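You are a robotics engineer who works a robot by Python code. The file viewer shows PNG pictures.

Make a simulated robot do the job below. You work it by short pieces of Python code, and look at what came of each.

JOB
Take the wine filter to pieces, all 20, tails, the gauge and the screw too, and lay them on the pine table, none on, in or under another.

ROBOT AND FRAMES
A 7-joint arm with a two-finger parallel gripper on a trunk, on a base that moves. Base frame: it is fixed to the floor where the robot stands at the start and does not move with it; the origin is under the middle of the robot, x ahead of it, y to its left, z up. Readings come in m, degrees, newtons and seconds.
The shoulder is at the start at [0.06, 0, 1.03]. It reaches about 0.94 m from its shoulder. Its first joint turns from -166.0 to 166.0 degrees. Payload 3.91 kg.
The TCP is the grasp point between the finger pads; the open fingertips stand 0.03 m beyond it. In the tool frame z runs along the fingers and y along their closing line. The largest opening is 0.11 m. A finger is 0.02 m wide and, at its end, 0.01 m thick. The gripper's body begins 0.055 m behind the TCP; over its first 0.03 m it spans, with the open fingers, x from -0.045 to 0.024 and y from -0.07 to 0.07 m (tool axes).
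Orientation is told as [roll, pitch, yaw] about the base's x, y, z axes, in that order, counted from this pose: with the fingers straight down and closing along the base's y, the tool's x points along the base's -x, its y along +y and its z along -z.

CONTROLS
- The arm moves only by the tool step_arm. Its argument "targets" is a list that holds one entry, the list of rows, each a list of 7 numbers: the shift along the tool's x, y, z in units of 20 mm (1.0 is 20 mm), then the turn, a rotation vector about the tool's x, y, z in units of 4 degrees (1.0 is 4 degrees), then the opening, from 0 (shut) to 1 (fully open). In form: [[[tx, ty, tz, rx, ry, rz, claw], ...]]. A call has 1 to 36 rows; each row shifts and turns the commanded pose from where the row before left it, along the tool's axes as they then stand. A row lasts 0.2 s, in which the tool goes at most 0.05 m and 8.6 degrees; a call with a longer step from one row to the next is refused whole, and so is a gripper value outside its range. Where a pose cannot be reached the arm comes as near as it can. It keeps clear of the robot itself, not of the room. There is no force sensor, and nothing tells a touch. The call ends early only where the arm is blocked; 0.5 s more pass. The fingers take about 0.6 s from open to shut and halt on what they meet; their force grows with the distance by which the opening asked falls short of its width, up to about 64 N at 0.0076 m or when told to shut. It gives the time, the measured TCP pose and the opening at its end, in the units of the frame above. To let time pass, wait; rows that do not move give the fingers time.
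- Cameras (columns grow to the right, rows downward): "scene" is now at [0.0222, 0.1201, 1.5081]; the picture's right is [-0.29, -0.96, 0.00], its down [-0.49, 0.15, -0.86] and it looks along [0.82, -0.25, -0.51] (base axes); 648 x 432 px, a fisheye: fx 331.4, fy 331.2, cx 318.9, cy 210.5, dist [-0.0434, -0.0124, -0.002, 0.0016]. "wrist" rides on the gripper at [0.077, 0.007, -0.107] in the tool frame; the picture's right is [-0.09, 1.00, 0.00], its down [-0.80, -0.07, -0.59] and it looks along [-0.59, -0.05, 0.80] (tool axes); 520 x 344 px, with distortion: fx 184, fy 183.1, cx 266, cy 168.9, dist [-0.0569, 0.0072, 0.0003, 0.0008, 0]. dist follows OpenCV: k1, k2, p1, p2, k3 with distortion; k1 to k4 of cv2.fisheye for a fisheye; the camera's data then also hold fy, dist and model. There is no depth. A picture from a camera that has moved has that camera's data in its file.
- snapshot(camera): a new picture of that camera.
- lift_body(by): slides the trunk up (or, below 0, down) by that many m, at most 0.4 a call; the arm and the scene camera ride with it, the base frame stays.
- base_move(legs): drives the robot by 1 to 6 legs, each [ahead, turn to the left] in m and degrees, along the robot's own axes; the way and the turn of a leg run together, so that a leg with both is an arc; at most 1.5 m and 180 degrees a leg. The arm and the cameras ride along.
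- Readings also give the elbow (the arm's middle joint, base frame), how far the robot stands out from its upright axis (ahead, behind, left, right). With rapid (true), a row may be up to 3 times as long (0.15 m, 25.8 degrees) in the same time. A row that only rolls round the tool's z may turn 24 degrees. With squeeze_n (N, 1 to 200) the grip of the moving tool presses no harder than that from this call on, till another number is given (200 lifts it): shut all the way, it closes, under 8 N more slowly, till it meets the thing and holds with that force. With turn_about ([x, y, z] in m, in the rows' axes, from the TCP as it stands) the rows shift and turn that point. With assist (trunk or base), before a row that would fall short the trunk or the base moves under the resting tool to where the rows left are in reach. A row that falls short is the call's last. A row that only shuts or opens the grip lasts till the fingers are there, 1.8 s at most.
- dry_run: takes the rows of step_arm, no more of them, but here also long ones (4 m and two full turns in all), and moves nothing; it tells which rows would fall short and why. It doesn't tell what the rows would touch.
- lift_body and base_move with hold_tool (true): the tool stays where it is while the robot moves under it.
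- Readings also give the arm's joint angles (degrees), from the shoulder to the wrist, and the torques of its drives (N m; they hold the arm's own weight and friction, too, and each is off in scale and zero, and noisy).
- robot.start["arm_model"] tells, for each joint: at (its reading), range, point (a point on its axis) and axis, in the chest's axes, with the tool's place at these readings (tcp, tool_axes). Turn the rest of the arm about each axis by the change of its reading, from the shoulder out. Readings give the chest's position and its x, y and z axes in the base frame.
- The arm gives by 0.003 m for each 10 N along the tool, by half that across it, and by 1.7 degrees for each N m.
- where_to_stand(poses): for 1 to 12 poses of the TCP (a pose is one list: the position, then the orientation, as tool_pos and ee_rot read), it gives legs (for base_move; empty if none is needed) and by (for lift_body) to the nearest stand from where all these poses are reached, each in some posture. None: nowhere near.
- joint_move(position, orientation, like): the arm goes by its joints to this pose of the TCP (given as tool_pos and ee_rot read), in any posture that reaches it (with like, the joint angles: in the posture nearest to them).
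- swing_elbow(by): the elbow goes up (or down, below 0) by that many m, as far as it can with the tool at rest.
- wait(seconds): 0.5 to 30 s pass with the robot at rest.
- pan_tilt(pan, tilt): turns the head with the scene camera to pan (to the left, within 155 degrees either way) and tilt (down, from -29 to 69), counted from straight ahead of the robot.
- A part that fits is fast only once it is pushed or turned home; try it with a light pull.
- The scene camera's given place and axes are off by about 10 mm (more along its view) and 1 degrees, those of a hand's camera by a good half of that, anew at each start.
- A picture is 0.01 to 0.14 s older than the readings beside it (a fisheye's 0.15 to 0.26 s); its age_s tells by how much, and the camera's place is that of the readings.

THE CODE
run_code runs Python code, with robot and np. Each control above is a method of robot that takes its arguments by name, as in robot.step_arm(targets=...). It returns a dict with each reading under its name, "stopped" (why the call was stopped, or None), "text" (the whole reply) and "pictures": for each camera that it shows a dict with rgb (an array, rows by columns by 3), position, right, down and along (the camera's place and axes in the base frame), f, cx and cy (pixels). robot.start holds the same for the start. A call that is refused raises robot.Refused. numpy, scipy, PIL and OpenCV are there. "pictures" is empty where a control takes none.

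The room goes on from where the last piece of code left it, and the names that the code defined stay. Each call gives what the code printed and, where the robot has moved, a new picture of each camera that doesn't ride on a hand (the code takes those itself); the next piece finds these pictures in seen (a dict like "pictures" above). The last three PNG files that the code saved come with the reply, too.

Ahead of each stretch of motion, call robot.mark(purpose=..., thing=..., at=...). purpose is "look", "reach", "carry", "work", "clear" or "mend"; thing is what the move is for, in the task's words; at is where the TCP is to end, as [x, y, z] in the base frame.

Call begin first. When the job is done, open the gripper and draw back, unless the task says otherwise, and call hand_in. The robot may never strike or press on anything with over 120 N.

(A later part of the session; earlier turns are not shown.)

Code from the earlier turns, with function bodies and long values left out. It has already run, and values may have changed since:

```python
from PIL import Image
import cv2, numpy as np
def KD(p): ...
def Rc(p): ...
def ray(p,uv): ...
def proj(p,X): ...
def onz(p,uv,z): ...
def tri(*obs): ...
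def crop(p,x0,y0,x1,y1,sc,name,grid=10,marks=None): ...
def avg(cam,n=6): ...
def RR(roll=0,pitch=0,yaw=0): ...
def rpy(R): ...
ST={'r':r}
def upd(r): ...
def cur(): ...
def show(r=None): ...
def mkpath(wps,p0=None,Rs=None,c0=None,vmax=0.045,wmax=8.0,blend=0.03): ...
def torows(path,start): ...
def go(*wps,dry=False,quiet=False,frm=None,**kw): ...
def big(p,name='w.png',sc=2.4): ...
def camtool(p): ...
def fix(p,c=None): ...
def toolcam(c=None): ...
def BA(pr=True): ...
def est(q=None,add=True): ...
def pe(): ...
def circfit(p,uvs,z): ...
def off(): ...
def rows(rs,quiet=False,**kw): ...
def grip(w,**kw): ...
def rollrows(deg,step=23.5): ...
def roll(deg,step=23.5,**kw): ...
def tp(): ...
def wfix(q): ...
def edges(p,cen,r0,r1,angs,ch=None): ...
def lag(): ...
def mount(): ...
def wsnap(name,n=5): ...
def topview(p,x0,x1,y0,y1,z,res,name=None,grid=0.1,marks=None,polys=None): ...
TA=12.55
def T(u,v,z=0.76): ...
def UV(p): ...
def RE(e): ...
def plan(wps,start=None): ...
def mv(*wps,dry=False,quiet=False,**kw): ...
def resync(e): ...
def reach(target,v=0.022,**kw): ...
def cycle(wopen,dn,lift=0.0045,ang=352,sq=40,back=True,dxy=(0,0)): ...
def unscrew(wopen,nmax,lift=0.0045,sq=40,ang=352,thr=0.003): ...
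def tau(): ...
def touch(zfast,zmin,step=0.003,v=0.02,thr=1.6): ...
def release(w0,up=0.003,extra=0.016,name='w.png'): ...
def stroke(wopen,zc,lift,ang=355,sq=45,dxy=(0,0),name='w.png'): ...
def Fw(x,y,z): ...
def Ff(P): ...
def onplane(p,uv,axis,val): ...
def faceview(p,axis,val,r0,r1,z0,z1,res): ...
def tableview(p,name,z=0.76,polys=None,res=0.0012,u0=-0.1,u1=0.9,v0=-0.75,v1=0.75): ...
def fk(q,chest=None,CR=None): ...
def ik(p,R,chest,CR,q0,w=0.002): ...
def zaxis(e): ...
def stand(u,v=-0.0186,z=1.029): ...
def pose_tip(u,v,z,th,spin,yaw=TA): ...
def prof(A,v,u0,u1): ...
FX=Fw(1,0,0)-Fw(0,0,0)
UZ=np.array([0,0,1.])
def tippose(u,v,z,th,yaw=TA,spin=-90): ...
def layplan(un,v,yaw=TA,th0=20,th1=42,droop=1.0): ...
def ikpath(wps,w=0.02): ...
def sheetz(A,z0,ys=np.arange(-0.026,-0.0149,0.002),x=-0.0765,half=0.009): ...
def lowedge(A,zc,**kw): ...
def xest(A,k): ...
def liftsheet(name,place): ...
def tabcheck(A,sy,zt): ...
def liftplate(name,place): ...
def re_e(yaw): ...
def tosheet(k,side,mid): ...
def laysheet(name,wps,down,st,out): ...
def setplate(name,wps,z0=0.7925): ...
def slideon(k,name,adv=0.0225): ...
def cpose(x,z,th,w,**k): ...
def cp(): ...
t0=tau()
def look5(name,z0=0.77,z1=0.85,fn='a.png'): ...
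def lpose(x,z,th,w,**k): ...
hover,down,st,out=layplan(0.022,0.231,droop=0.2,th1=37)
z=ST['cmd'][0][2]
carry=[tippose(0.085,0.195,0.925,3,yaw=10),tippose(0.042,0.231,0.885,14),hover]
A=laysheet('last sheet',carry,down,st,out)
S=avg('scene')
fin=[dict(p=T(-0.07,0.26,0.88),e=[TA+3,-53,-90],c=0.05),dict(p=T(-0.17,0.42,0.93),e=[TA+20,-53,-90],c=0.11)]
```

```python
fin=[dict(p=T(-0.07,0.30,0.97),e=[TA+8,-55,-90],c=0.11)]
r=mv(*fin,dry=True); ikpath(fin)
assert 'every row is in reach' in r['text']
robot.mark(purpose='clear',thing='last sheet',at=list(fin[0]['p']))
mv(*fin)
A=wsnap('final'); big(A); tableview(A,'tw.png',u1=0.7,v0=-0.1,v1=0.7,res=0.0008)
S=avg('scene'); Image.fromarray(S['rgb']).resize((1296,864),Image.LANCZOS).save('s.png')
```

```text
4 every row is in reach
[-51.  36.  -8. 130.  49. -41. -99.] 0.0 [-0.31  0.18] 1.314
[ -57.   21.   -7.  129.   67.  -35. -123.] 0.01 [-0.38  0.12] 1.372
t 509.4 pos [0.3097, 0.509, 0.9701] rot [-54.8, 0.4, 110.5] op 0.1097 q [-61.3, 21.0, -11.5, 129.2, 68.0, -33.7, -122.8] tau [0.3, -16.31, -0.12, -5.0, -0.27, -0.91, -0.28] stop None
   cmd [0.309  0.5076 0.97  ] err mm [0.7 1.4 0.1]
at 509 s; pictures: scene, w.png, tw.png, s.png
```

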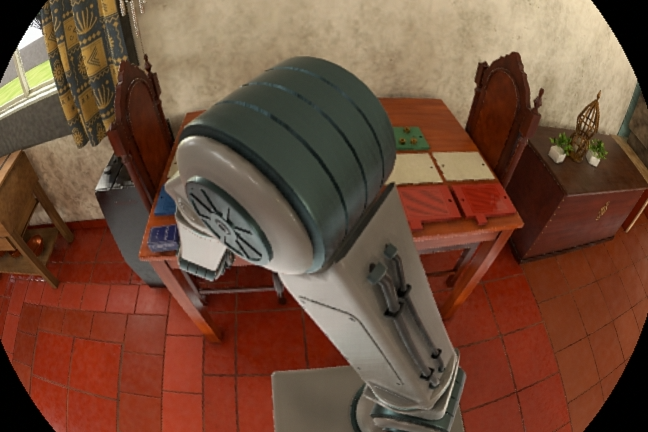

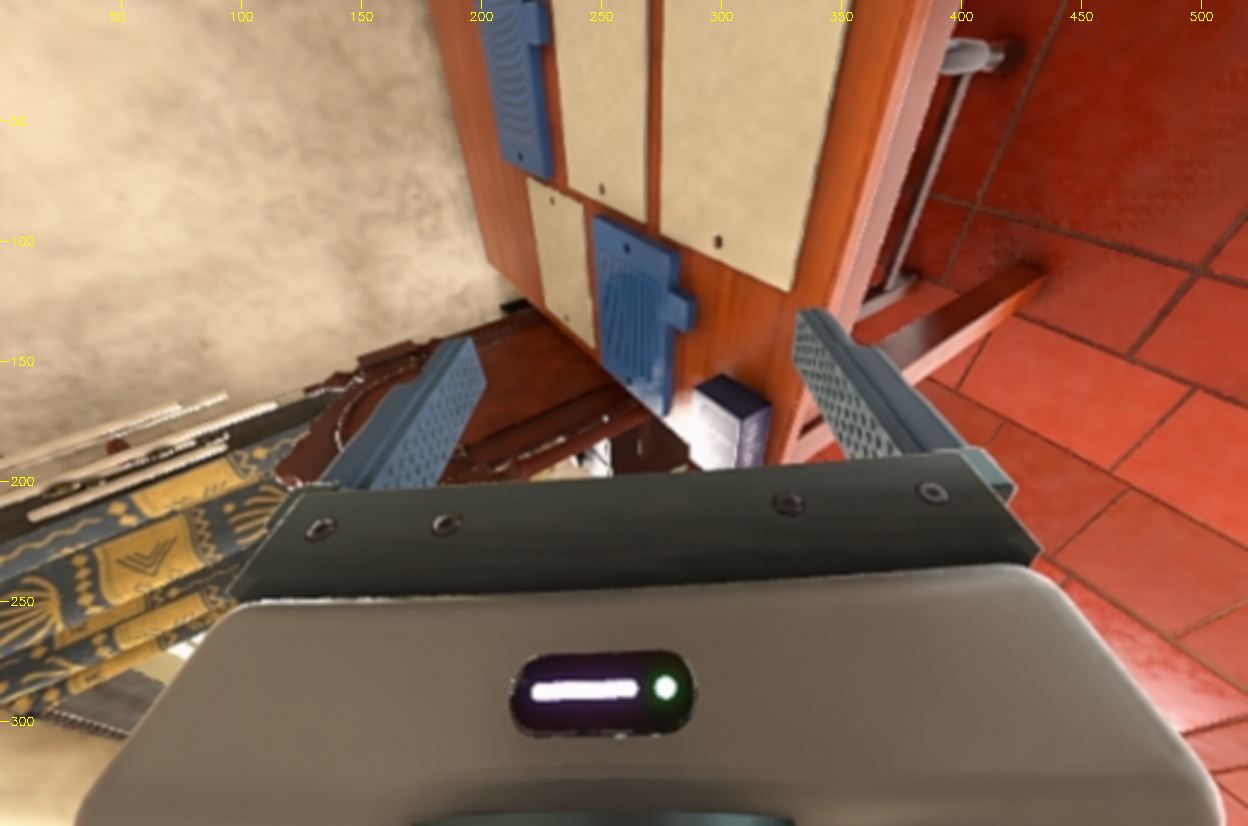

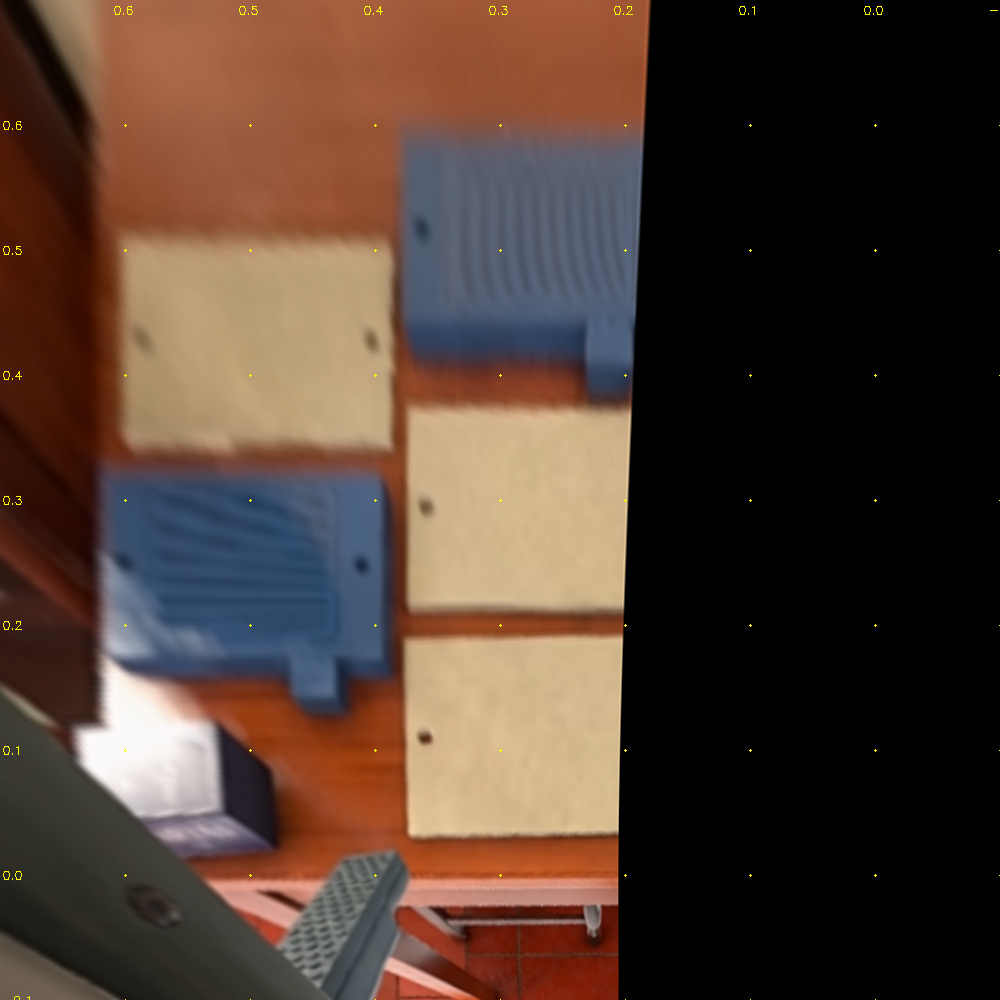

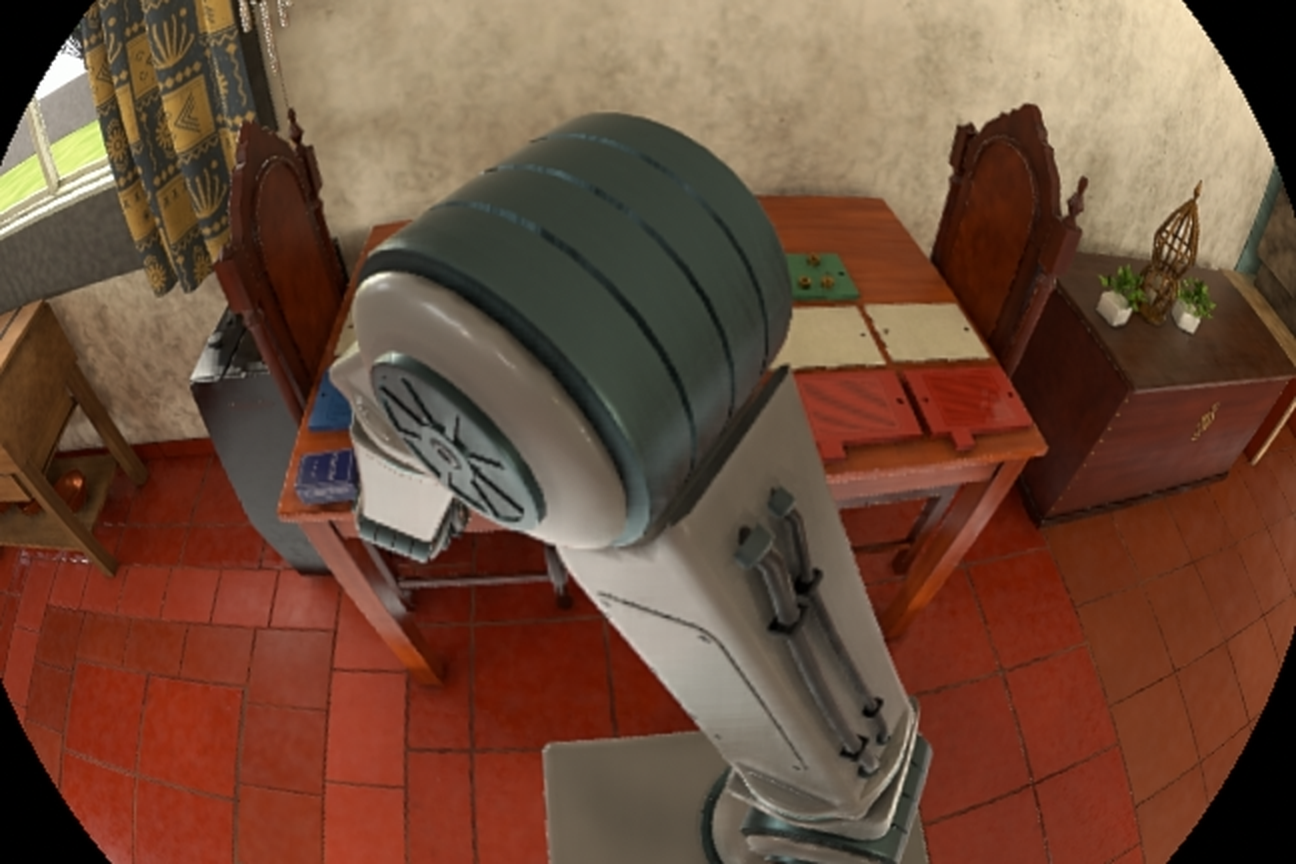

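Request:
hand_in()

```text
Handed in.
```

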